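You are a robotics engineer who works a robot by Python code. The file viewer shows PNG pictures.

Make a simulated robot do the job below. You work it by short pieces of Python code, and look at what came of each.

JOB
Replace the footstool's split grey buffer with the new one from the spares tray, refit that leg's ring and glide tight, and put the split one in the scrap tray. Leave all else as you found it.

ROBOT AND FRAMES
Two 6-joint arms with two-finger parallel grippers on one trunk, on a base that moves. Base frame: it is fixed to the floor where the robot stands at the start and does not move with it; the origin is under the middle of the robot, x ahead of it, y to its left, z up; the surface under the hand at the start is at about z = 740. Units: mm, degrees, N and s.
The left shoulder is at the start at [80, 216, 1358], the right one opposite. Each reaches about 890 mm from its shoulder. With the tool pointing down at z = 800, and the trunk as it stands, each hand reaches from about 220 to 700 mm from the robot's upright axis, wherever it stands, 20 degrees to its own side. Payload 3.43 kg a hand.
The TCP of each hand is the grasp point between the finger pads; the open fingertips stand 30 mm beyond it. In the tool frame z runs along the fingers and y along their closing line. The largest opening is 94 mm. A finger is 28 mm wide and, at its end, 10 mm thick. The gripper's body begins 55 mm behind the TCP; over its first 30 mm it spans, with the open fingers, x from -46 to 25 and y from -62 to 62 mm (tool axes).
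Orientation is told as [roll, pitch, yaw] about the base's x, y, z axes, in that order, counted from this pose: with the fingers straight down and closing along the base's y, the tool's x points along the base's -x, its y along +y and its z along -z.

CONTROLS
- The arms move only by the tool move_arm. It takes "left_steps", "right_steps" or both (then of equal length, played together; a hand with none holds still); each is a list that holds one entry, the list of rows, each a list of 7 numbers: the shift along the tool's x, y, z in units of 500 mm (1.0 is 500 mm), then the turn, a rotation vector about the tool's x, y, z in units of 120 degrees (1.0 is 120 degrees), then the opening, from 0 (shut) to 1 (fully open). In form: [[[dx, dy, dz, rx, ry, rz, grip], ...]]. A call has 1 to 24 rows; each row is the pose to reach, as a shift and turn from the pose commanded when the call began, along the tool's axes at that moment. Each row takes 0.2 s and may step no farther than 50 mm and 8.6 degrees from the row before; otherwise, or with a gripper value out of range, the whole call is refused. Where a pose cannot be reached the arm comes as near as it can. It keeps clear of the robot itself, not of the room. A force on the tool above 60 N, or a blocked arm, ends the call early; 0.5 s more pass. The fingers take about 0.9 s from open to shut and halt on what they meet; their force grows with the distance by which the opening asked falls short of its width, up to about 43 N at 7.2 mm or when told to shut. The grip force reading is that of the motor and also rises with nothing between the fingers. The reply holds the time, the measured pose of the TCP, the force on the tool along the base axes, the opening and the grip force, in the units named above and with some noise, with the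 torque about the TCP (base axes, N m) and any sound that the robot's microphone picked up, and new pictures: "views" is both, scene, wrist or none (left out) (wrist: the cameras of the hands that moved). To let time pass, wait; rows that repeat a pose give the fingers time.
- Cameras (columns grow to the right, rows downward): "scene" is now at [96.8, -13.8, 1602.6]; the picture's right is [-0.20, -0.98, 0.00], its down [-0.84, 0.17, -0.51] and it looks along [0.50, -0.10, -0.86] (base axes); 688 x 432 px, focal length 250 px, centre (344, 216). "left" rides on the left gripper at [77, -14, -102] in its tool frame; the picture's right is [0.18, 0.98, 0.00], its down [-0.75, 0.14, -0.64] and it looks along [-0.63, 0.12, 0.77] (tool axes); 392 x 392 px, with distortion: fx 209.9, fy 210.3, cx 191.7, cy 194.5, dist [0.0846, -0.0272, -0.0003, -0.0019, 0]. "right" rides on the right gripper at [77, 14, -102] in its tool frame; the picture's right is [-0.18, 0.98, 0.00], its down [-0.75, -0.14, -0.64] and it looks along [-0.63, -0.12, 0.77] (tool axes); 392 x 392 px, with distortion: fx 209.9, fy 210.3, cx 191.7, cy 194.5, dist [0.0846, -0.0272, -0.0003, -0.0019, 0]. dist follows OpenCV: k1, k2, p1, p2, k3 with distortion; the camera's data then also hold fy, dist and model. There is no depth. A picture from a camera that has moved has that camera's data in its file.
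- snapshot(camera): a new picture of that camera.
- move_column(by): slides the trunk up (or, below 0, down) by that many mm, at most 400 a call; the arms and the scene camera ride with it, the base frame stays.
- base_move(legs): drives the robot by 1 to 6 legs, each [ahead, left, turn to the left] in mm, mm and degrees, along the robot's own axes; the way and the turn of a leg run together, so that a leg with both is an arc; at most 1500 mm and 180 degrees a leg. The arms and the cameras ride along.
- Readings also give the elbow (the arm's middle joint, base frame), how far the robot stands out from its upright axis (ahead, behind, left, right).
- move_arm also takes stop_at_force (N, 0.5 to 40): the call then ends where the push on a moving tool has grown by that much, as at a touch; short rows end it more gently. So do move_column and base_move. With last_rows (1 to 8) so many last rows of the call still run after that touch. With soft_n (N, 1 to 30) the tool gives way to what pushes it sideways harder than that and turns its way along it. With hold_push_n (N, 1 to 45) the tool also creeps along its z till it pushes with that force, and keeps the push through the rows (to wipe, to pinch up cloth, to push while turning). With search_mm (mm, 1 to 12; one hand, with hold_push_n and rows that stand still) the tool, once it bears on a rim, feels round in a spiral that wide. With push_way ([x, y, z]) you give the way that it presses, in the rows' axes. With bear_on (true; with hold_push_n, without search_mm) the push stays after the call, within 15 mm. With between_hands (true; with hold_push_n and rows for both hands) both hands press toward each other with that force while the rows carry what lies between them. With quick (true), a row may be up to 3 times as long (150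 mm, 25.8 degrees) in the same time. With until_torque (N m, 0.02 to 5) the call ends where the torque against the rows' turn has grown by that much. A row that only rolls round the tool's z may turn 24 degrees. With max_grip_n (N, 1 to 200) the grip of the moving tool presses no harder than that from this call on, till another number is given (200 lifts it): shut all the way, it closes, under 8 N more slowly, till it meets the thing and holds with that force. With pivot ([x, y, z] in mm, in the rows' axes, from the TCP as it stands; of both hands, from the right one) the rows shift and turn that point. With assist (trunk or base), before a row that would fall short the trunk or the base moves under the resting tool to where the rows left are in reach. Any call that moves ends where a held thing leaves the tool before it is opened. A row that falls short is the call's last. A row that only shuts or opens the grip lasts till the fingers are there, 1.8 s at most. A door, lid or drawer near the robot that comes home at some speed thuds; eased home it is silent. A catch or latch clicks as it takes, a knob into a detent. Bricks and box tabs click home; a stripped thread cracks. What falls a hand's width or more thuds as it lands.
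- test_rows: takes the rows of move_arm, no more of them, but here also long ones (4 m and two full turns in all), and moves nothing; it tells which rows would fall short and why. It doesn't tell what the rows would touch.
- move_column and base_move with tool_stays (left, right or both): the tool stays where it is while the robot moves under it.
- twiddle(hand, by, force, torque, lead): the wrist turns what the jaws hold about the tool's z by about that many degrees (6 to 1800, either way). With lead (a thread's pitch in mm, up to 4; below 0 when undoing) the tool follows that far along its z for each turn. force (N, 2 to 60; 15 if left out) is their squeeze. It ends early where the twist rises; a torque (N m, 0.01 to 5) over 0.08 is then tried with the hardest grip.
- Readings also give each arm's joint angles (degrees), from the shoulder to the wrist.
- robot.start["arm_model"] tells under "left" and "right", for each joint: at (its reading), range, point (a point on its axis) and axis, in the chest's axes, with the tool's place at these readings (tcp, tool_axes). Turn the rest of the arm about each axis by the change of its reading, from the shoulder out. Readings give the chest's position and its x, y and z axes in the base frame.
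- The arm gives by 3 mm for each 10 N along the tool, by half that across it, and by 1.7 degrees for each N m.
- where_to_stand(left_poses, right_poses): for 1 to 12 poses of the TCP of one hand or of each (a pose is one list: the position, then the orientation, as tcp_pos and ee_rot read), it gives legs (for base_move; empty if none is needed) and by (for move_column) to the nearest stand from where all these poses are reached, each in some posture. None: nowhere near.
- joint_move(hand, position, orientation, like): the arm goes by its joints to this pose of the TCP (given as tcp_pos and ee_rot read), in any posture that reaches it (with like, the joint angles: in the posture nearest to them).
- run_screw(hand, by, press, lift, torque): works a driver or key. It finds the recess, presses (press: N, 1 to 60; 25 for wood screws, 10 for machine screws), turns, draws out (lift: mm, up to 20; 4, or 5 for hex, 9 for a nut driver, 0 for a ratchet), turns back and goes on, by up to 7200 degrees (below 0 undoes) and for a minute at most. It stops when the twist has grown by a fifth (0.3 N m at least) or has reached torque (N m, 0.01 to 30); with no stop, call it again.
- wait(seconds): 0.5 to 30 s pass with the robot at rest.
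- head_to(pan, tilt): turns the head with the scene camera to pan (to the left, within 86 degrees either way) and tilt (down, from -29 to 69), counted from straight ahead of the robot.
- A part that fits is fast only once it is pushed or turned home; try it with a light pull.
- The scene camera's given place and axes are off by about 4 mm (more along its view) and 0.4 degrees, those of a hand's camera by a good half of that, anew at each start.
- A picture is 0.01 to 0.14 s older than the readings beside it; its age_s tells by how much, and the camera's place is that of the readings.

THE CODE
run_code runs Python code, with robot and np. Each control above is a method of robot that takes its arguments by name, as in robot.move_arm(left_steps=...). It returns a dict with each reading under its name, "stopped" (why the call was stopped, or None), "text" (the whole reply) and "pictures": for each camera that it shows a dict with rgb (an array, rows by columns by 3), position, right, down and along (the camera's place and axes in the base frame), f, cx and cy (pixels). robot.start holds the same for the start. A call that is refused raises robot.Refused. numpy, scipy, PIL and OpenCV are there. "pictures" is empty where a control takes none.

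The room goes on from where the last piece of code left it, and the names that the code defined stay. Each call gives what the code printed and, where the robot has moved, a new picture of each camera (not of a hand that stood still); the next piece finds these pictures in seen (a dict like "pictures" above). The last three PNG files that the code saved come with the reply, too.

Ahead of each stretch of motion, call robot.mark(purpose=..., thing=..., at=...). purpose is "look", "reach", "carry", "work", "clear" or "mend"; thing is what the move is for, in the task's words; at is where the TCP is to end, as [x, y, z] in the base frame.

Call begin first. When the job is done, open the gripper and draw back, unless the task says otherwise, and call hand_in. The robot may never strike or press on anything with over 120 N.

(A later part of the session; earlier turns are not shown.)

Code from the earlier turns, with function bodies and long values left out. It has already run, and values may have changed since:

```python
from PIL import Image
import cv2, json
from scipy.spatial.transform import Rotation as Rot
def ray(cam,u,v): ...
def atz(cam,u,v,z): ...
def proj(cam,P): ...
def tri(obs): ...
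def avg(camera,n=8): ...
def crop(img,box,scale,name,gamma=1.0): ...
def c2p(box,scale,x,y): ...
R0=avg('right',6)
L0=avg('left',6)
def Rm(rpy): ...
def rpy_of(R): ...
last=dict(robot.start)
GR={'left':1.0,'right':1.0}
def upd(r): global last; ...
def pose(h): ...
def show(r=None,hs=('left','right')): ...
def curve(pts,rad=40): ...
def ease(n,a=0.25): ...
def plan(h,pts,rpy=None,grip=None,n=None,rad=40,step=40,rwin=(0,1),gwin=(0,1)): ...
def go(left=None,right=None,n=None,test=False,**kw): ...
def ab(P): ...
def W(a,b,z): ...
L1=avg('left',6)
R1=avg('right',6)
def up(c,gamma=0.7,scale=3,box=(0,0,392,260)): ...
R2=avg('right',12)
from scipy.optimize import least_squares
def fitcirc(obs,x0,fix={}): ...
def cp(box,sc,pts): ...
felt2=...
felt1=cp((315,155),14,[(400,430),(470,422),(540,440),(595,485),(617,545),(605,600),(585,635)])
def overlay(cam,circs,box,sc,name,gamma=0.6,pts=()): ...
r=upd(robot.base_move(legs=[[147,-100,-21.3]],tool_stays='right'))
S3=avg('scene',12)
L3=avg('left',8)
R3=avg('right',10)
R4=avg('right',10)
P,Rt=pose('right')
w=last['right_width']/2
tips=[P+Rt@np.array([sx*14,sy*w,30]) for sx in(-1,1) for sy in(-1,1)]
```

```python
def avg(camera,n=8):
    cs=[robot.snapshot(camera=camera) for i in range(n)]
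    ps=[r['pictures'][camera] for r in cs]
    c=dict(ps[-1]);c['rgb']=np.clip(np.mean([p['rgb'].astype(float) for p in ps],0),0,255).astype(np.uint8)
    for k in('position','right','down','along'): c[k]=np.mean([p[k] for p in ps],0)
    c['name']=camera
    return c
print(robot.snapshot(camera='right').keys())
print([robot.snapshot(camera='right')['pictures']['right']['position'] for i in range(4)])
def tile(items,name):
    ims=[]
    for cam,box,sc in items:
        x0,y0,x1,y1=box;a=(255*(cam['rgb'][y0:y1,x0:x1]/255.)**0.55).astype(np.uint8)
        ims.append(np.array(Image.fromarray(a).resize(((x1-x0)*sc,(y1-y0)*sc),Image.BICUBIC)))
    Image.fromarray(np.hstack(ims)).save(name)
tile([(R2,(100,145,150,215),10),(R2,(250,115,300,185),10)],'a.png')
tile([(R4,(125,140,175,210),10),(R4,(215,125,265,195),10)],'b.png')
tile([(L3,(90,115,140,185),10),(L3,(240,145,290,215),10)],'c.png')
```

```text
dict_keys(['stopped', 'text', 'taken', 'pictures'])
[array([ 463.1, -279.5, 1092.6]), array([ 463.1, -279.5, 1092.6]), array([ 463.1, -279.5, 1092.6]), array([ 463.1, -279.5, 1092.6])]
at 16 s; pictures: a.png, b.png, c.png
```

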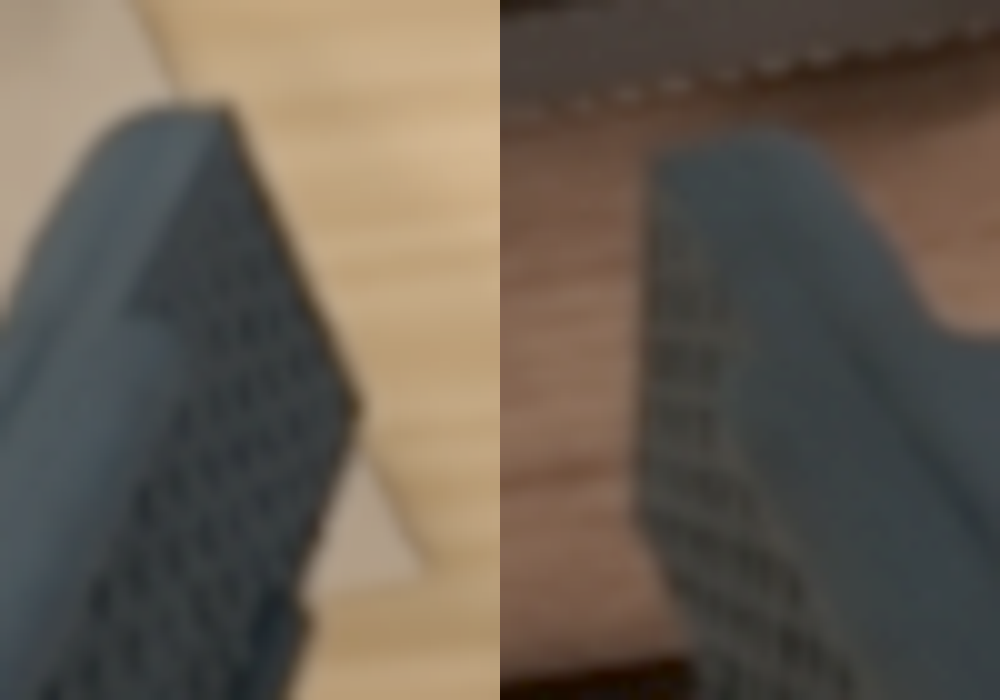

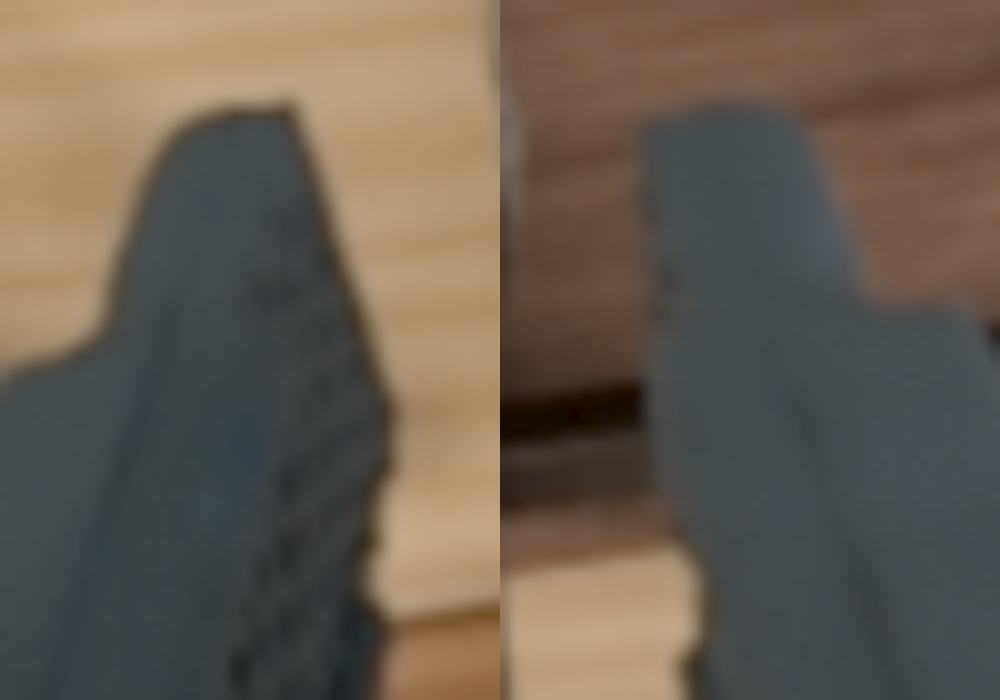

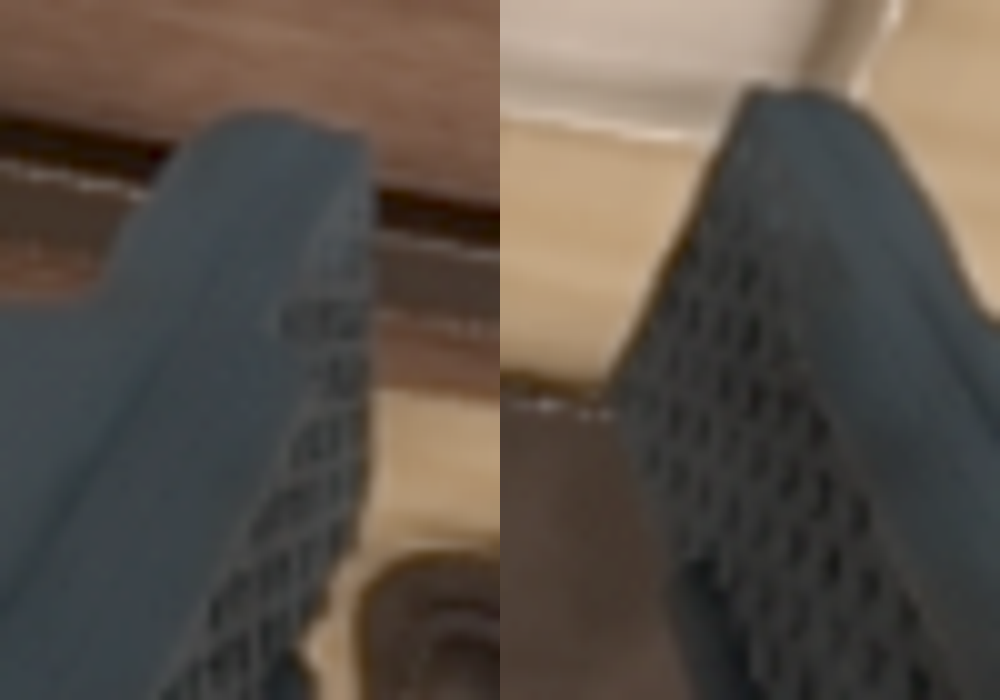

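```python
NOM={}
for h,sg in(('left',-1),('right',1)):
    c=robot.start['pictures'][h];Rt=Rm(robot.start[h+'_ee_rot']);P=np.array(robot.start[h+'_tcp_pos'])
    A=np.stack([c['right'],c['down'],c['along']],1)
    print(h,Rt.T@(c['position']-P),(Rt.T@A).round(3).T)
# nominal from the symmetric pair
def camtool(h,pic):
    Rt=Rm(robot.start[h+'_ee_rot']);A=np.stack([pic['right'],pic['down'],pic['along']],1);return Rt.T@A
AL=camtool('left',robot.start['pictures']['left']);AR=camtool('right',robot.start['pictures']['right'])
M=np.diag([1,-1,1.]);ARm=M@AR@np.diag([-1,1,1.]);A=(AL+ARm)/2
U,_,Vt=np.linalg.svd(A);AL=U@Vt;AR=M@AL@np.diag([-1,1,1.])
NOM={'left':(np.array([77,-14,-102.]),AL),'right':(np.array([77,14,-102.]),AR)}
INTR={k:robot.start['pictures']['left'][k] for k in('f','fy','cx','cy','dist')}
def toolcam(h,p):
    t,A=NOM[h];A=A@Rot.from_rotvec(p[3:6],degrees=True).as_matrix()
    return dict(INTR,position=t+p[:3],right=A[:,0],down=A[:,1],along=A[:,2])
TIP={'right':[((1,-1,93.9),c2p((100,145),10,230,102)),((-1,-1,93.9),c2p((100,145),10,363,405)),((1,1,93.9),c2p((250,115),10,148,152)),((-1,1,93.9),c2p((250,115),10,135,525)),
 ((1,-1,48.9),c2p((125,140),10,297,100)),((-1,-1,48.9),c2p((125,140),10,395,410)),((1,1,48.9),c2p((215,125),10,140,120))],
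 'left':[((1,-1,94.1),c2p((90,115),10,372,135)),((-1,-1,94.1),c2p((90,115),10,368,510)),((1,1,94.1),c2p((240,145),10,248,88)),((-1,1,94.1),c2p((240,145),10,108,390))]}
def res(p):
    out=[]
    for i,h in enumerate(('left','right')):
        q=p[6*i:6*i+6];c=toolcam(h,q)
        for (sx,sy,w),uv in TIP[h]:
            out+=list((proj(c,[sx*(14+p[12]),sy*(w/2+p[13]),30+p[14]])[0]-uv)/0.4)
        out+=list(q[:3]/1.5)+list(q[3:]/0.2)
    return out+[p[12]/1,p[13]/1,p[14]/0.7]
s=least_squares(res,np.zeros(15));print(s.x.round(2),np.round(s.fun,1))
CAL={'left':s.x[:6],'right':s.x[6:12]}
def fixcam(c,h,cal=None):
    p=CAL[h] if cal is None else cal
    t,A0=NOM[h];A=np.stack([c['right'],c['down'],c['along']],1);Rt=A@A0.T
    A2=A@Rot.from_rotvec(p[3:6],degrees=True).as_matrix()
    d=dict(c);d.update(position=np.array(c['position'])+Rt@p[:3],right=A2[:,0],down=A2[:,1],along=A2[:,2]);return d
felt4=cp((140,80),7,[(262,500),(280,435),(330,393),(385,382),(445,395),(495,440),(512,505),(495,570),(460,605),(290,575)])
print(fitcirc([(fixcam(R2,'right'),felt2),(fixcam(R1,'right'),felt1),(fixcam(R4,'right'),felt4)],[521,-320,953,14]))
print(fitcirc([(fixcam(R2,'right'),felt2),(fixcam(R4,'right'),felt4)],[521,-320,953,14]))
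```

```text
left [  76.62327073  -13.26628744 -103.9       ] [[ 0.182  0.983 -0.001]
 [-0.755  0.139 -0.641]
 [-0.63   0.117  0.768]]
right [  77.           15.97747583 -101.67226891] [[-0.184  0.983  0.003]
 [-0.754 -0.14  -0.641]
 [-0.63  -0.12   0.767]]
[-0.29 -2.44 -1.79  0.04 -0.   -0.06 -0.46 -1.07  1.86 -0.01 -0.03 -0.15
 -0.31  0.86 -0.01] [-1.8  2.   1.1 -2.3  0.6 -0.4  0.   0.6 -0.2 -1.6 -1.2  0.2 -0.  -0.3
 -0.7 -1.2  1.3  0.9 -0.   0.9 -0.9 -1.4 -0.9 -0.8  1.4  1.8 -0.  -0.
 -0.3 -0.7  1.2 -0.1 -0.1 -0.7 -0.3  0.9 -0. ]
(array([ 530.6 , -321.38,  947.78,   14.08]), np.float64(0.74))
(array([ 529.05, -320.53,  950.1 ,   13.83]), np.float64(0.75))
at 16 s; pictures: none, as the robot has not moved
```

```python
def tcp_from_cam(c,h):
    t,A0=NOM[h];A=np.stack([c['right'],c['down'],c['along']],1);Rt=A@A0.T
    return np.array(c['position'])-Rt@t,Rt
for h,c,P in [('right',R0,[464.6,-437.4,874.9]),('right',R1,[465.1,-438.2,989.7]),('right',R2,[471.8,-307.7,999.7]),('right',R3,[470.3,-307.5,999.0]),('right',R4,[529.9,-322.2,991.2]),('left',L0,[459.5,25.9,903.4]),('left',L1,[460.2,26.3,1018.4]),('left',L3,[641.0,-121.0,1015.0])]:
    p,Rt=tcp_from_cam(c,h);print(h,p.round(1),(Rt.T@(p-P)).round(1),rpy_of(Rt).round(2))
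```

```text
right [ 464.6 -435.6  874.6] [0.  1.8 0.3] [ 0.05 -0.01 -0.05]
right [ 463.8 -437.6  988.9] [1.3 0.6 0.8] [ 0.16  0.03 -0.06]
right [ 471.  -307.5  998.7] [ 0.9 -0.1  1. ] [ -0.21  -0.2  -21.11]
right [ 470.6 -308.1  998.7] [-0.5 -0.5  0.3] [ -0.11  -0.3  -21.31]
right [ 529.6 -320.8  990.6] [0.8 1.2 0.6] [ -0.1  -0.  -21.4]
left [459.9  26.5 905.3] [-0.4  0.6 -1.9] [-0.05  0.01  0.05]
left [ 459.9   26.6 1019.3] [ 0.3  0.3 -0.9] [-0.05  0.07  0.21]
left [ 642.6 -120.8 1014.9] [-1.4  0.8  0.1] [ -0.12  -0.08 -21.36]
at 16 s; pictures: none, as the robot has not moved
```

```python
from scipy.ndimage import map_coordinates,gaussian_filter
def pose(h):
    return tcp_from_cam(robot.snapshot(camera=h)['pictures'][h],h)
def edges(cam,circ,sign,chan=lambda a:a.mean(2),span=2.5,angs=None,thr=3):
    x,y,z,r=circ;img=chan(cam['rgb'].astype(float));out=[]
    for t in (np.radians(angs) if angs is not None else np.linspace(0,2*np.pi,60,endpoint=False)):
        e=np.array([np.cos(t),np.sin(t),0]);tn=np.array([-e[1],e[0],0]);P=np.array([x,y,z])+r*e
        a,b,c=proj(cam,[P,P+e,P+tn]);tg=(c-a)/np.linalg.norm(c-a);nr=np.array([tg[1],-tg[0]]);nr*=np.sign(nr@(b-a))
        s=np.arange(-span-.5,span+.51,0.1);Q=a+s[:,None]*nr
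        v=map_coordinates(img,[Q[:,1],Q[:,0]],order=3);g=np.gradient(v,s)*sign
        i=np.argmax(g[5:-5])+5
        if g[i]>thr and 5<i<len(s)-6: out.append(tuple(Q[i]))
    return out
def fitcirc(obs,x0,fix={}):
    names=['x','y','z','r'];free=[i for i in range(4) if names[i] not in fix]
    rays=[ray(c,u,v) for c,pts in obs for u,v in pts]
    O=np.array([a for a,b in rays]);D=np.array([b for a,b in rays])
    def full(p):
        q=np.array(x0,float);q[free]=p
        for k,v in fix.items(): q[names.index(k)]=v
        return q
    def res(p):
        q=full(p);P=O+D*((q[2]-O[:,2])/D[:,2])[:,None]
        return np.linalg.norm(P[:,:2]-q[:2],axis=1)-q[3]
    s=least_squares(res,np.array(x0,float)[free],loss='soft_l1',f_scale=0.2);return full(s.x).round(2),np.round(np.median(abs(s.fun)),2),len(O)
red=lambda a:a[...,0]
c=[529.5,-320.7,949.5,13.9]
cams=[fixcam(k,'right') for k in (R2,R3,R4,R1)]
for it in range(3):
    E=[edges(k,c,-1,red,thr=8) for k in cams]
    c,e,n=fitcirc(list(zip(cams[:3],E[:3])),c);print(c,e,n)
print('with R1',fitcirc(list(zip(cams,E)),c))
for k,e in zip(cams,E): print(fitcirc([(k,e)],c,fix=dict(z=c[2])))
print(pose('right')[0])
a=overlay(cams[2],[c],(165,110,225,180),10,None);b=overlay(cams[0],[c],(185,155,245,225),10,None)
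Image.fromarray(np.hstack([a,b])).save('a.png')
```

```text
[ 530.02 -321.26  949.19   13.73] 0.42 145
[ 529.97 -321.21  949.33   13.77] 0.39 143
[ 529.91 -321.2   949.41   13.77] 0.39 144
with R1 (array([ 531.06, -321.89,  947.75,   13.85]), np.float64(0.36), 161)
(array([ 529.63, -321.59,  949.41,   13.72]), np.float64(0.31), 49)
(array([ 529.83, -321.61,  949.41,   13.76]), np.float64(0.25), 50)
(array([ 529.76, -320.09,  949.41,   13.53]), np.float64(0.18), 45)
(array([ 529.22, -323.66,  949.41,   14.02]), np.float64(0.08), 17)
[ 529.61921035 -320.79441523  990.62622069]
at 16 s; pictures: a.png
```

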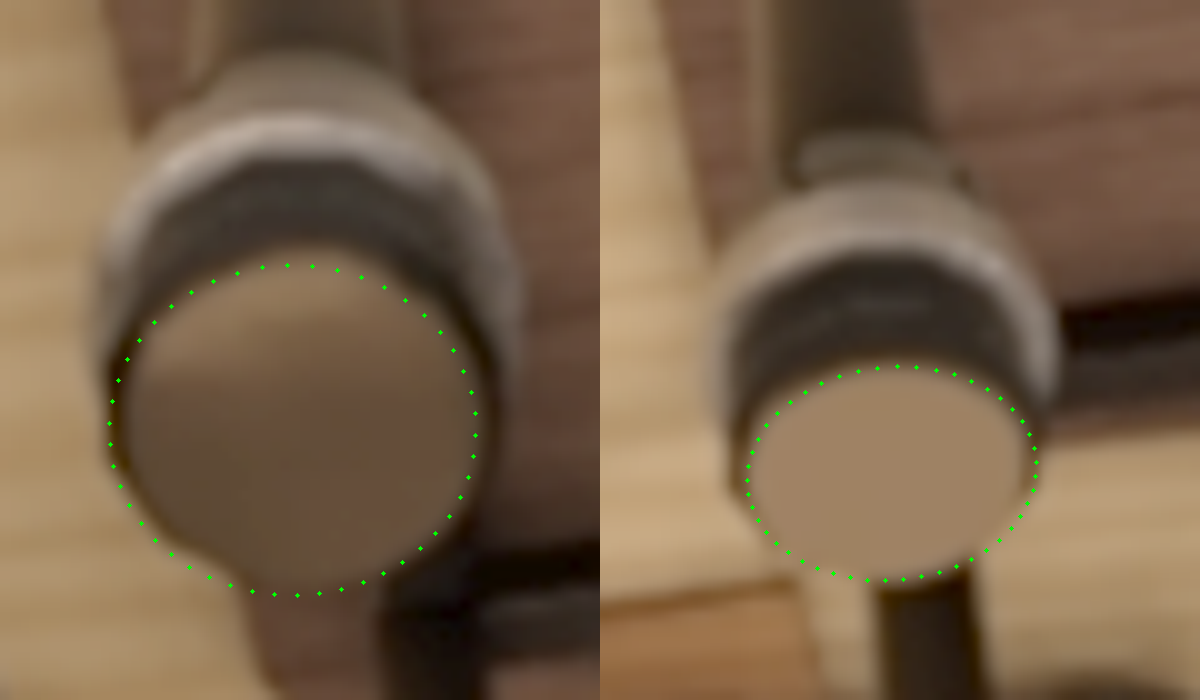

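```python
robot.mark(purpose='reach',thing='glide',at=[530,-320.2,967])
go(right=dict(pts=[[530.0,-320.2,967]],grip=0.44),n=4)
R5=avg('right',8);print(pose('right')[0],rpy_of(pose('right')[1]))
k=fixcam(R5,'right');c=[529.8,-320.1,949.4,13.6]
for it in range(2):
    c,e,n=fitcirc([(k,edges(k,c,-1,red,thr=5))],c,fix=dict(z=949.4));print(c,e,n)
overlay(k,[c,(c[0],c[1],934,18)],(140,100,260,220),8,'a.png')
```

```text
t 18.0 stopped None chest z 1472.2
right [531.8, -320.8, 966.1] [-0.1, 0.1, -21.4] F [0.5, -0.8, -0.6] T [-0.05, 0.01, -0.06] w 41.1 gf 0.1 q [-26.1, 9.7, 0.0, 96.1, -0.1, -106.0, 26.0]
[ 532.57107754 -321.61532953  966.19856167] [ -0.15952046  -0.04776088 -21.39268876]
[ 530.48 -321.24  949.4    13.73] 0.21 37
[ 530.73 -321.55  949.4    13.63] 0.38 44
at 18 s; pictures: scene, right, a.png
```

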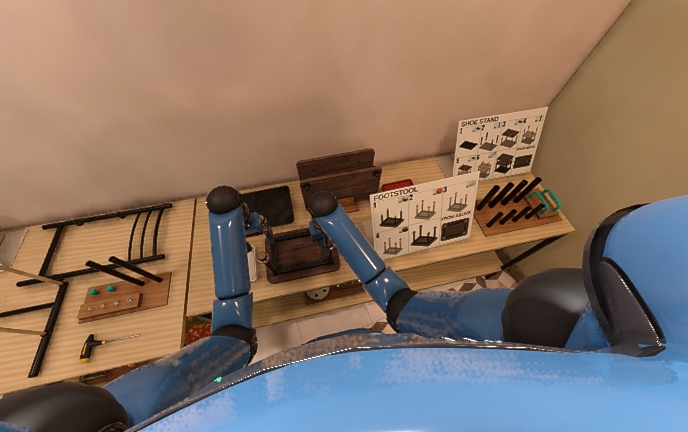

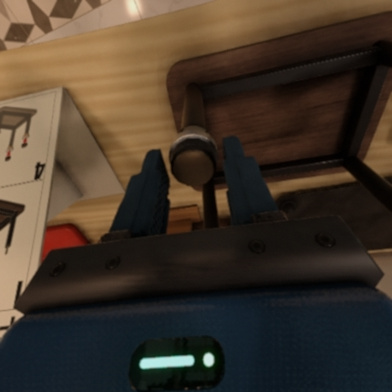

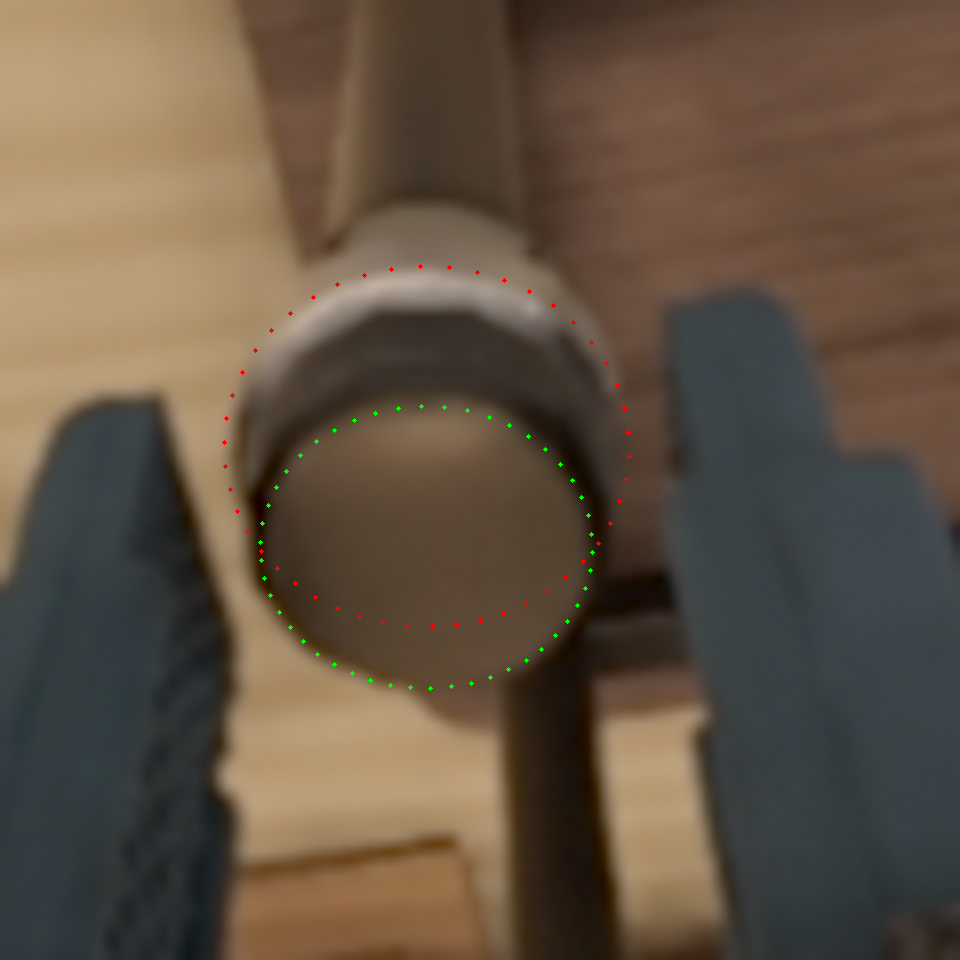

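```python
def rows(h,steps):
    # steps: list of (shift in base axes, roll about tool z in deg, grip)
    _,Rt=pose(h)
    return [[[*(float(x) for x in Rt.T@np.array(d,float)/500),0.,0.,float(a)/120,float(g)] for d,a,g in steps]]
def rel(h,steps,**kw):
    r=upd(robot.move_arm(**{h+'_steps':rows(h,steps)},**kw));GR[h]=steps[-1][2];show(r,(h,))
    extra=[l for l in r['text'].split('\n') if not any(l.startswith(p) for p in('clock','left_','right_','trunk','robot x','stands','chest','head'))]
    if extra: print(extra)
    return r
d=[-1.6,0.4,0]
rel('right',[(d,0,0.40),(d,0,0.0),(d,0,0.0),(d,0,0.0)]);
```

```text
t 19.0 stopped None chest z 1472.3
right [531.7, -321.9, 967.1] [-0.2, 0.0, -21.5] F [2.2, -0.9, 0.0] T [-0.05, -0.04, -0.01] w 30.6 gf 42.9 q [-26.2, 9.4, 0.0, 96.6, -0.2, -106.2, 26.1]
["right joints allow a turn about the tool's z of: [140.0, -190.0]"]
at 19 s; pictures: scene, right
```

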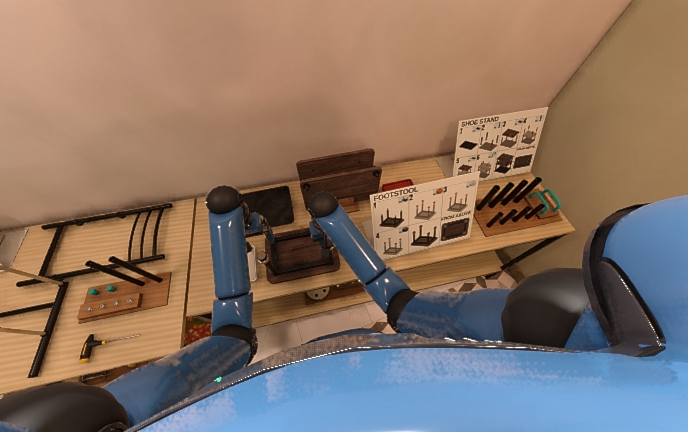

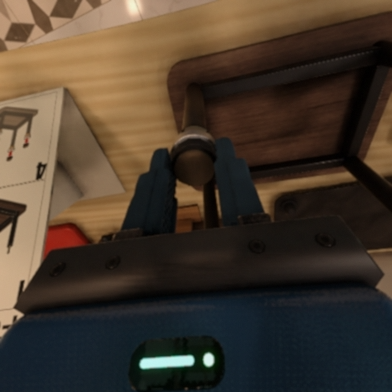

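```python
La=avg('left',4)
robot.mark(purpose='work',thing='glide (unscrew)',at=[531,-321,967])
z=[0,0,0]
rel('right',[(z,a,0) for a in(-3,-6,-9,-12)],until_torque=1.0)
Lb=avg('left',4)
def shiftof(a,b,box):
    x0,y0,x1,y1=box
    f=lambda c:c['rgb'][y0:y1,x0:x1].astype(np.float32).mean(2)
    w=cv2.createHanningWindow((x1-x0,y1-y0),cv2.CV_32F)
    return np.round(cv2.phaseCorrelate(f(a),f(b),w)[0],2)
print('NL glide shift px',shiftof(La,Lb,(160,55,225,125)),'tray',shiftof(La,Lb,(230,80,290,150)))
```

```text
t 20.2 stopped None chest z 1472.3
right [531.6, -321.9, 967.1] [-0.2, 0.0, -9.5] F [3.1, -4.7, 0.8] T [0.25, -0.04, -0.13] w 30.6 gf 42.6 q [-26.2, 9.3, 0.0, 96.8, -0.2, -106.1, 14.3]
["right joints allow a turn about the tool's z of: [150.0, -180.0]"]
NL glide shift px [ 0.2  -0.07] tray [ 0.15 -0.02]
at 20 s; pictures: scene, right
```

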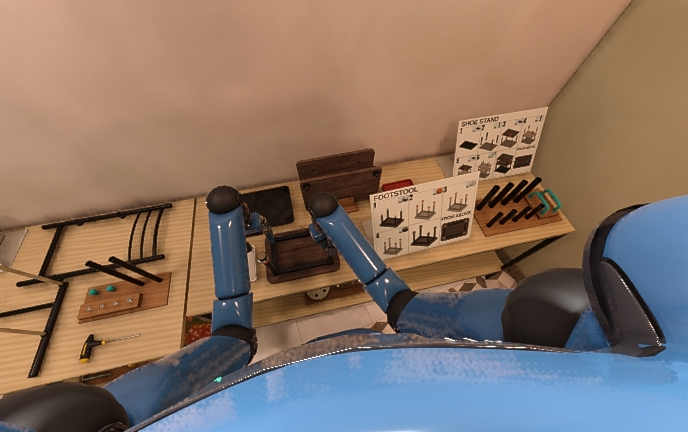

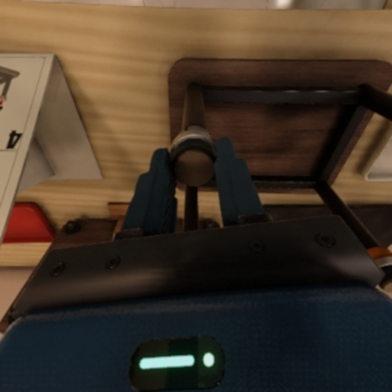

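```python
r=upd(robot.twiddle(hand='right',by=-1800,force=20,torque=0.4,lead=-1.25));show(r,('right',))
def extra(r): return [l for l in r['text'].split('\n') if not any(l.startswith(p) for p in('clock','left_','right_','trunk','robot x','stands','chest','head'))]
print(extra(r))
R6=avg('right',8);crop(R6['rgb'],(130,90,260,220),7,'a.png',0.6)
```

```text
t 82.3 stopped None chest z 1472.3
right [529.4, -321.7, 971.5] [-1.3, 0.0, 150.5] F [0.2, -0.1, -0.2] T [0.0, -0.03, -0.01] w 47.9 gf 0.1 q [-25.5, 8.9, 0.0, 97.8, 1.1, -105.9, -146.0]
['fingers rolled: -880.0', 'strokes: 6']
at 82 s; pictures: scene, right, a.png
```

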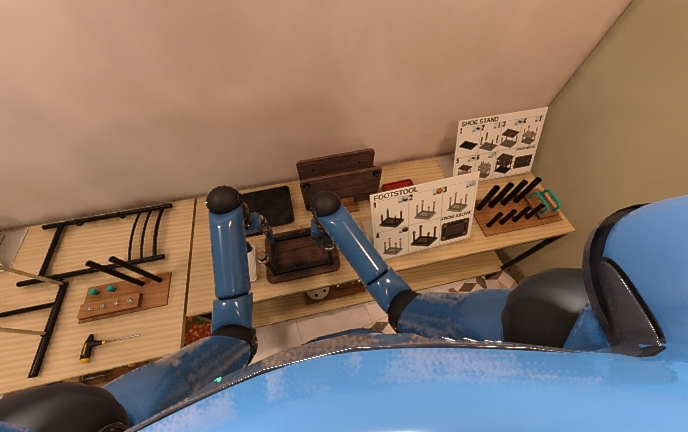

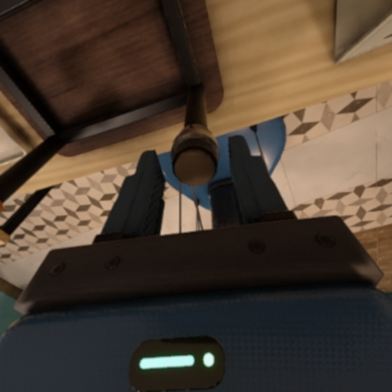

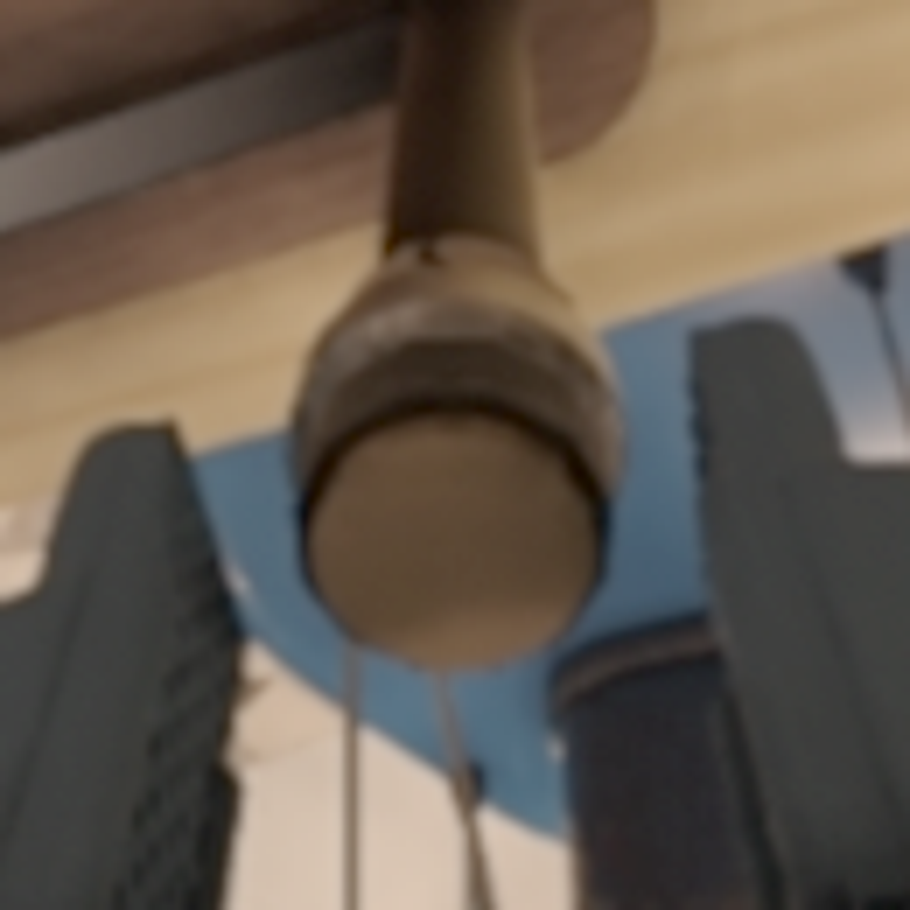

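```python
print(r['text'])
k=fixcam(R6,'right');P,Rt=pose('right');print(P,rpy_of(Rt))
felt6=cp((130,90),7,[(307,545),(335,470),(390,422),(450,410),(515,425),(575,480),(597,545),(570,610),(510,658),(450,670),(360,640)])
for z in(951,952.5,954): 
    c=fitcirc([(k,felt6)],[530,-321,z,13.7],fix=dict(z=z));print(c, (Rt.T@(c[0][:3]-P)).round(1))
k5=fixcam(R5,'right')
gb5=cp((140,100),8,[(285,370),(380,310),(470,310),(555,355)])
rt6=cp((130,90),7,[(293,420),(330,340),(400,298),(460,290),(540,310),(605,380),(622,440)])
rt5=cp((140,100),8,[(232,440),(270,345),(340,290),(420,270),(500,285),(575,335),(622,440)])
print('ring top',fitcirc([(k,rt6),(k5,rt5)],[530,-321,934,18]))
Lc=avg('left',4);print('NL glide shift px',shiftof(La,Lc,(160,55,225,125)),'tray',shiftof(La,Lc,(230,80,290,150)))
```

```text
clock: 82.3
left_tcp_pos: [640.9, -121.2, 1014.6]
left_ee_rot: [0.1, -0.1, -21.4]
left_ft_force: [-0.5, 0.0, -0.2]
left_mean force: [-0.09, -0.05, 0.01]
left_torque: [0.01, 0.0, 0.0]
left_width: 94.1
left_gripper_force: 0.2
left_joint angles: [-3.5, 9.5, 0.0, 105.3, 0.0, -114.9, 3.5]
left_elbow: [364.5, 7.2, 1119.7]
right_tcp_pos: [529.4, -321.7, 971.5]
right_ee_rot: [-1.3, 0.0, 150.5]
right_ft_force: [0.2, -0.1, -0.2]
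right_mean force: [-0.21, 0.09, 0.33]
right_torque: [0.0, -0.03, -0.01]
right_width: 47.9
right_gripper_force: 0.1
right_joint angles: [-25.5, 8.9, 0.0, 97.8, 1.1, -105.9, -146.0]
right_elbow: [214.9, -348.2, 1118.6]
trunk travel left (down, up): [-803.0, 37.0]
robot x, y, heading: [125.1, -121.9, -21.2]
stands out: [550.0, 368.0, 355.0, 370.0]
chest position: [124.1, -124.8, 1472.3]
chest axes: [[0.9312, -0.3646, -0.0002], [0.3646, 0.9312, 0.0], [0.0002, -0.0001, 1.0]]
head pan, tilt: [-12.0, 59.9]
fingers rolled: -880.0
strokes: 6
[ 529.87808752 -321.21258268  970.24804814] [-1.27709416e+00 -6.33708809e-03  1.50396110e+02]
(array([ 530.9 , -321.28,  951.  ,   14.14]), np.float64(0.34), 11) [ 0.9 -0.  19.3]
(array([ 531.63, -321.92,  952.5 ,   13.96]), np.float64(0.34), 11) [ 1.9  0.1 17.7]
(array([ 532.36, -322.56,  954.  ,   13.78]), np.float64(0.33), 11) [ 2.8  0.3 16.2]
ring top (array([ 531.02, -321.7 ,  932.84,   17.33]), np.float64(0.08), 14)
NL glide shift px [-0.2   0.24] tray [ 0.08 -0.08]
at 82 s; pictures: none, as the robot has not moved
```

```python
def recentre_roll(h,dP,roll,grip,step=22,**kw):
    P,Rt=pose(h);yaw=rpy_of(Rt)[2];R1=Rm([0,0,yaw]);d=Rt.T@np.array(dP,float)/500
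    n=int(np.ceil(abs(roll)/step));out=[]
    for a in np.linspace(0,roll,n+1):
        rv=Rot.from_matrix(Rt.T@R1@Rot.from_euler('z',a,degrees=True).as_matrix()).as_rotvec(degrees=True)
        out.append([*map(float,d),*map(float,rv/120),float(grip)])
    r=upd(robot.move_arm(**{h+'_steps':[out]},**kw));GR[h]=grip;show(r,(h,));return r
recentre_roll('right',[1.2,-0.4,-0.3],170,0.46)
R7=avg('right',6);k=fixcam(R7,'right');P,Rt=pose('right');c=[531,-321.6,952,13.7]
for it in range(3): c,e,n=fitcirc([(k,edges(k,c,-1,red,thr=5))],c,fix=dict(z=952))
print(c,e,n,P,(Rt.T@(c[:3]-P)).round(1))
overlay(k,[c,(c[0],c[1],933,17.3)],(140,100,260,220),8,'a.png')
```

```text
t 84.5 stopped None chest z 1472.3
right [531.9, -321.8, 970.0] [-0.4, -0.1, -19.5] F [0.7, 0.2, 0.4] T [0.05, -0.01, 0.01] w 43.2 gf 0.1 q [-26.1, 9.6, 0.0, 96.9, -0.3, -106.5, 24.1]
[ 530.7  -320.83  952.     13.64] 0.19 47 [ 531.88950494 -321.62144986  970.43058988] [ 1.5  0.4 18.4]
at 85 s; pictures: scene, right, a.png
```

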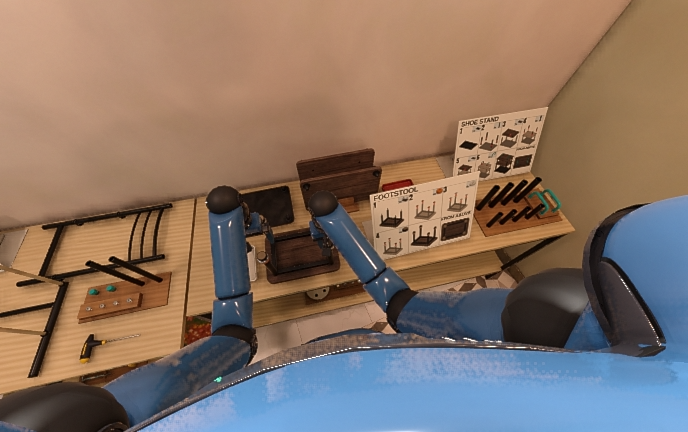

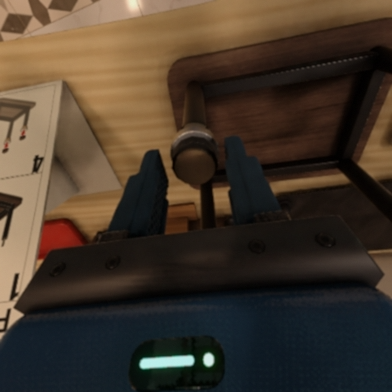

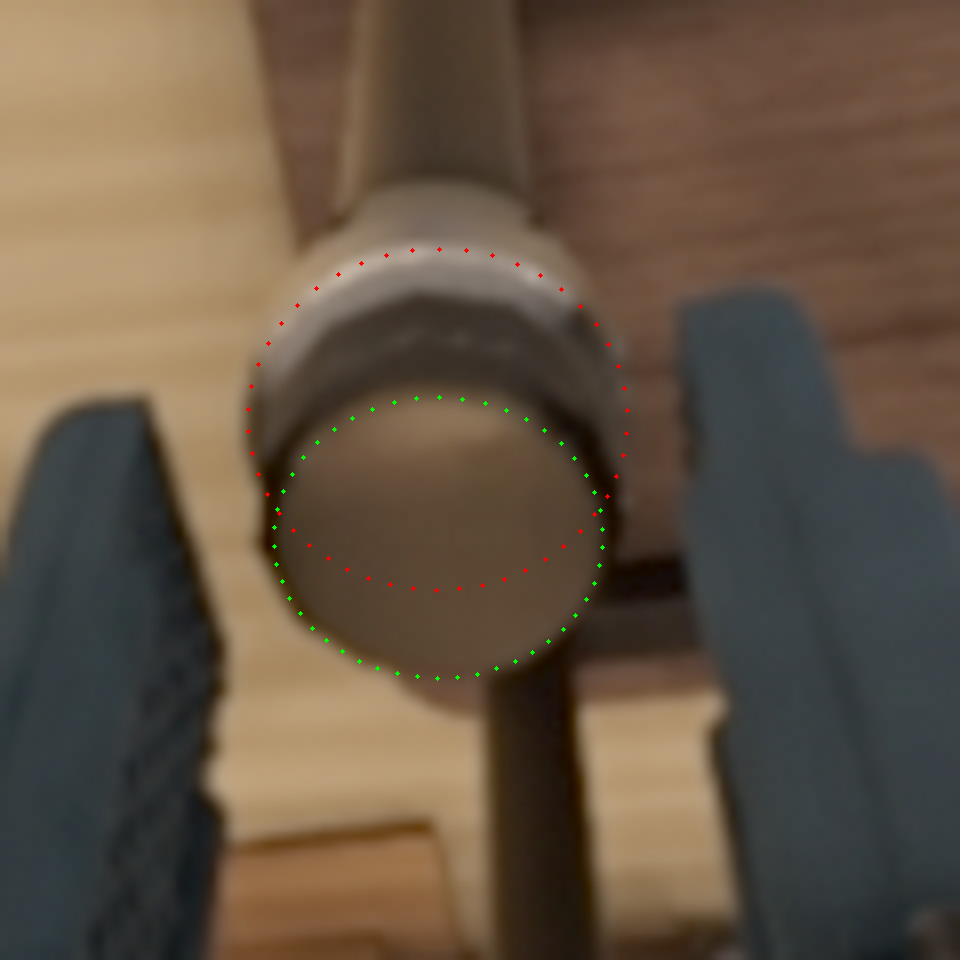

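```python
r=upd(robot.twiddle(hand='right',by=-1800,force=20,lead=-1.25));show(r,('right',));print(extra(r))
R8=avg('right',8);crop(R8['rgb'],(130,90,260,220),7,'a.png',0.6)
```

```text
t 132.9 stopped it has come off its thread and is still held chest z 1471.4
right [530.2, -320.5, 974.8] [-0.6, 0.2, 151.1] F [-0.2, -0.1, -0.7] T [0.01, 0.02, 0.01] w 30.9 gf 21.2 q [-25.8, 9.4, 0.0, 98.3, 0.4, -107.1, -146.6]
['fingers rolled: -710.0', 'strokes: 5', 'stopped: it has come off its thread and is still held']
at 133 s; pictures: scene, right, a.png
```

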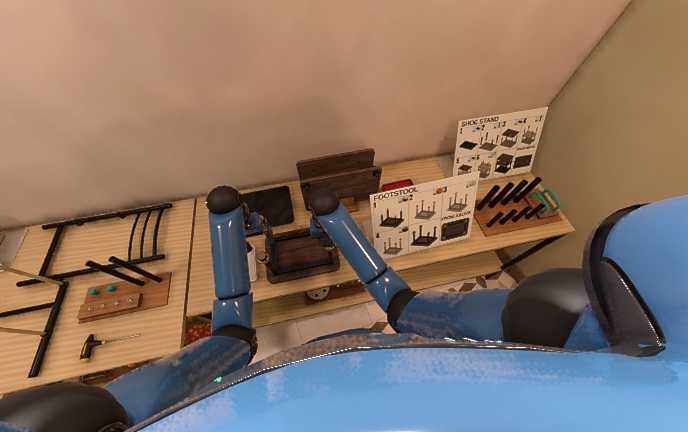

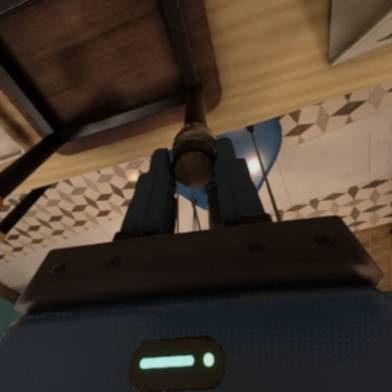

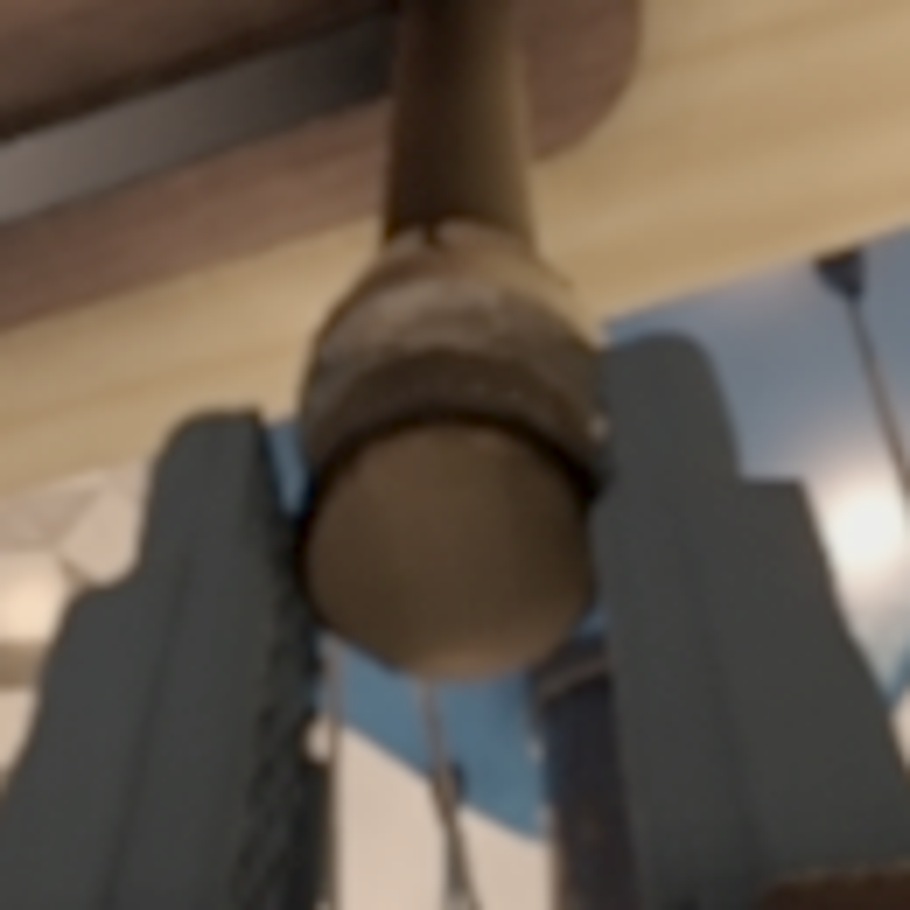

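```python
Poff,Roff=pose('right');Poff=(Poff+np.array(last['right_tcp_pos']))/2;print(Poff,rpy_of(Roff))
AX=np.array([531,-321.4,0.])
def at(z,d=(0,0)): return np.array([AX[0]+d[0],AX[1]+d[1],z])
park=W(560,-335,997)
Rr=dict(pts=[Poff+[0,0,24],park],rad=10)
L=dict(pts=[at(1000)+0.15*(pose('left')[0]-at(1000)),at(983)],rpy=[0,0,-21.2],grip=0.55)
print(go(L,Rr,test=True))
robot.mark(purpose='carry',thing='glide (held aside), left hand to the ring',at=[float(v) for v in park])
go(L,Rr,n=12)
L4=avg('left',10);crop(L4['rgb'],(140,90,250,200),9,'a.png',0.6)
```

```text
[ 530.01014663 -321.20618866  975.07481191] [-5.24758146e-01  1.34750179e-01  1.51092634e+02]
right hand would fall short: row 7, 8, 9 (row 7: joint 5, 6 at its end (1 is at the shoulder); short by 10.0 mm and 0.0 degrees; no clear posture reaches the last pose from here; it does with the base 71.0 mm ahead and 71.0 to the left; it does with the tool turned by [13.0, -7.0, 0.0] degrees about the base axes; with assist the robot looks for a place from which the rows are in reach)
t 135.4 stopped None chest z 1471.4
left [542.8, -305.8, 993.2] [0.3, 0.2, -21.3] F [0.0, -0.4, 0.4] T [0.03, 0.01, 0.02] w 55.3 gf 0.1 q [-31.9, 14.7, 0.0, 94.1, -0.2, -109.2, 32.0]
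right [428.4, -475.1, 998.2] [-0.6, 0.2, 151.1] F [0.4, 0.5, 0.4] T [-0.02, -0.02, 0.01] w 43.1 gf 0.1 q [0.4, -2.0, 0.0, 116.1, 0.6, -113.8, -172.7]
at 135 s; pictures: scene, right, left, a.png
```

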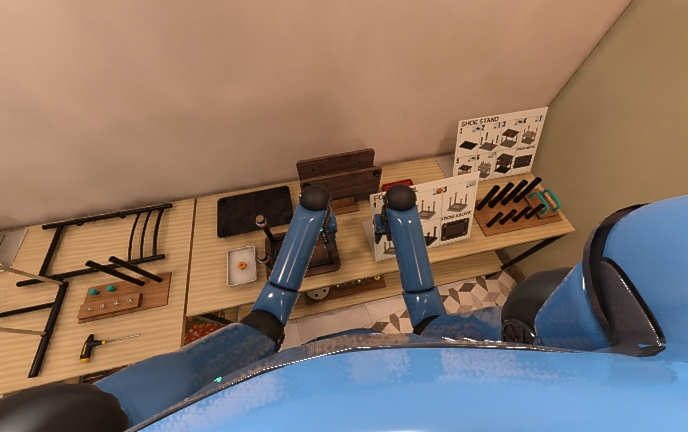

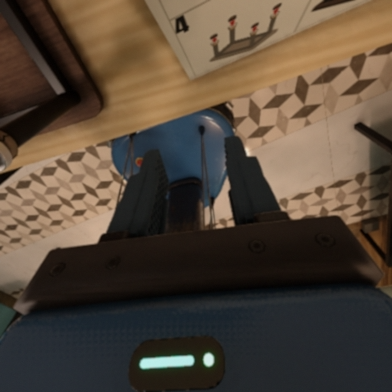

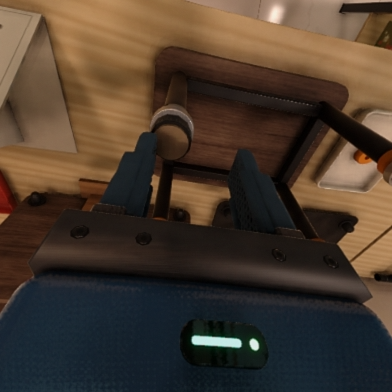

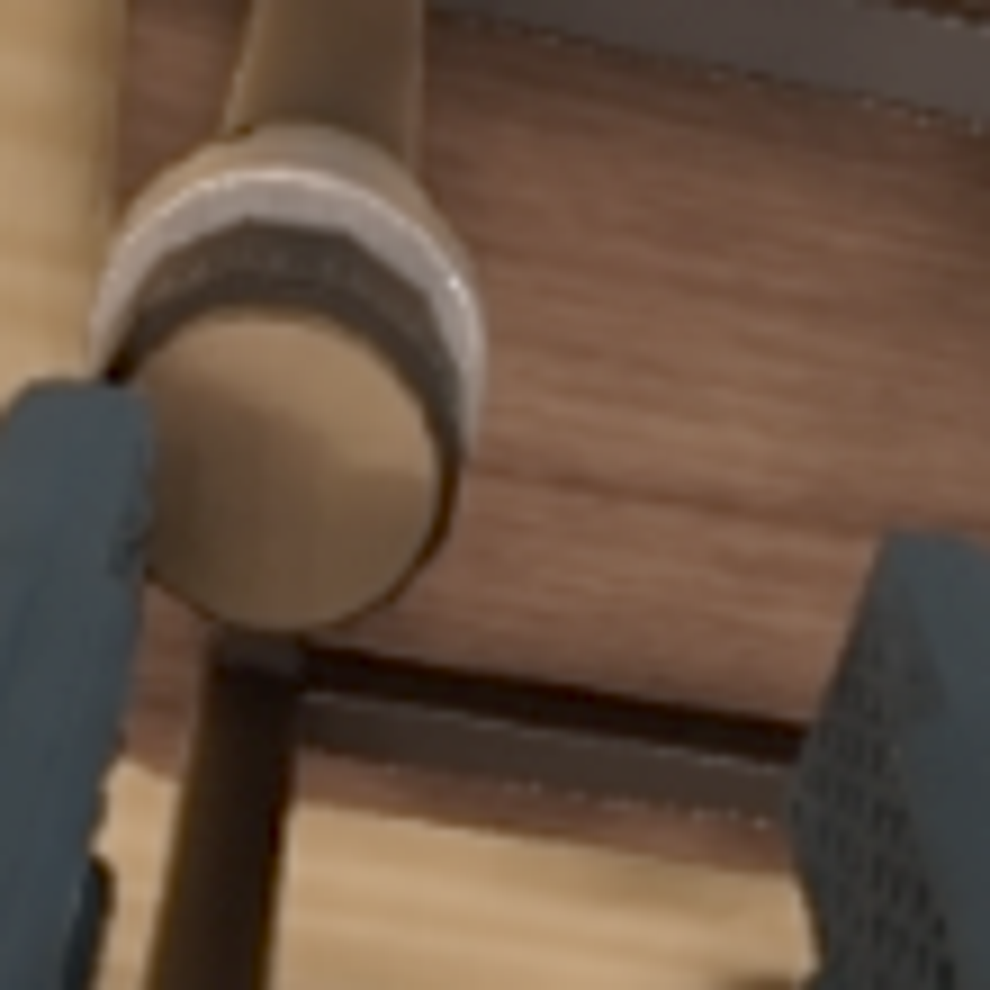

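```python
print(last['text'][-600:])
k=fixcam(L4,'left');P,Rt=pose('left');print(P)
B4=(140,90)
rt=cp(B4,9,[(90,335),(110,260),(170,195),(230,172),(290,166),(360,183),(430,235),(475,300),(487,360)])
print('ring',fitcirc([(k,rt)],[531,-321,933,17.3],fix=dict(z=933)))
fe=cp(B4,9,[(140,370),(200,320),(270,306),(340,325),(405,380),(438,460),(425,545),(370,605),(290,632),(210,615),(160,575)])
for z in(953,955,957):print('felt',fitcirc([(k,fe)],[531,-321,955,13.7],fix=dict(z=z)))
tile([(L4,(120,120,170,190),10),(L4,(215,135,265,205),10)],'a.png')
```

```text
bow: [145.6, -360.9, 1108.7]
right hand out of reach, approached as far as the arm can: row 10 (row 10: joint 5, 6 at its end (1 is at the shoulder); short by 24.0 mm and 0.0 degrees)
left joints allow a turn about the tool's z of: [200.0, -140.0]
right joints allow a turn about the tool's z of: [340.0, 0.0]
trunk travel left (down, up): [-803.0, 37.0]
robot x, y, heading: [125.1, -121.9, -21.2]
stands out: [512.0, 368.0, 355.0, 370.0]
chest position: [126.1, -124.0, 1471.4]
chest axes: [[0.9312, -0.3646, -0.0002], [0.3646, 0.9312, -0.0003], [0.0003, 0.0002, 1.0]]
head pan, tilt: [-12.0, 59.9]
[ 541.53406882 -306.36698546  993.35591879]
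ring (array([ 530.17, -322.21,  933.  ,   17.75]), np.float64(0.05), 9)
felt (array([ 530.45, -322.39,  953.  ,   13.85]), np.float64(0.23), 11)
felt (array([ 529.53, -322.  ,  955.  ,   13.66]), np.float64(0.23), 11)
felt (array([ 528.61, -321.61,  957.  ,   13.46]), np.float64(0.23), 11)
at 135 s; pictures: a.png
```

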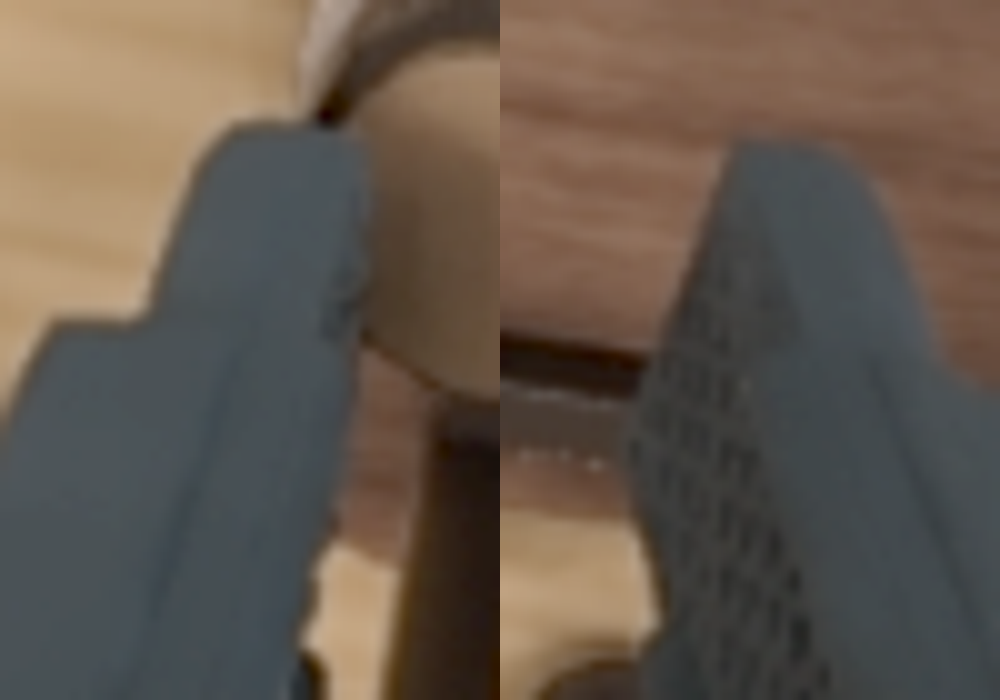

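```python
_go=go
def go(left=None,right=None,n=None,test=False,**kw):
    t=_go(left,right,n=n,test=True)
    if test: return t
    if 'every row is in reach' not in t: print('NOT MOVED:',t);return None
    r=_go(left,right,n=n,**kw)
    e=extra(r)
    e=[l for l in e if 'joints allow' not in l]
    if e: print(e)
    return r
GR['left']=0.55;GR['right']=0.46
robot.mark(purpose='mend',thing='glide (left loose on the stud)',at=[530.3,-322,970.5])
go(left=dict(pts=[[530.3,-322,988],[530.3,-322,970.5]],rpy=[0,0,-21.2],grip=0.45,rad=8,gwin=(0.6,1)),n=6)
L5=avg('left',8);k=fixcam(L5,'left');P,Rt=pose('left');c=[530.3,-322,953.7,13.7]
for it in range(3): c,e,n=fitcirc([(k,edges(k,c,-1,red,thr=5))],c,fix=dict(z=953.7))
print(c,e,n,P,(c[:3]-P).round(1),(Rt.T@(c[:3]-P)).round(1))
overlay(k,[c,(c[0],c[1],933,17.5)],(135,100,255,220),8,'a.png')
```

```text
t 137.1 stopped None chest z 1471.4
left [530.0, -320.8, 970.4] [-0.2, 0.0, -21.2] F [-0.1, -0.3, 0.2] T [0.01, 0.01, 0.01] w 42.1 gf 0.1 q [-34.2, 14.8, 0.0, 89.9, 0.0, -104.6, 34.4]
[ 529.2  -321.46  953.7    13.71] 0.27 55 [ 529.67365586 -321.06055393  970.71551434] [ -0.5  -0.4 -17. ] [ 0.3 -0.5 17. ]
at 137 s; pictures: scene, left, a.png
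```

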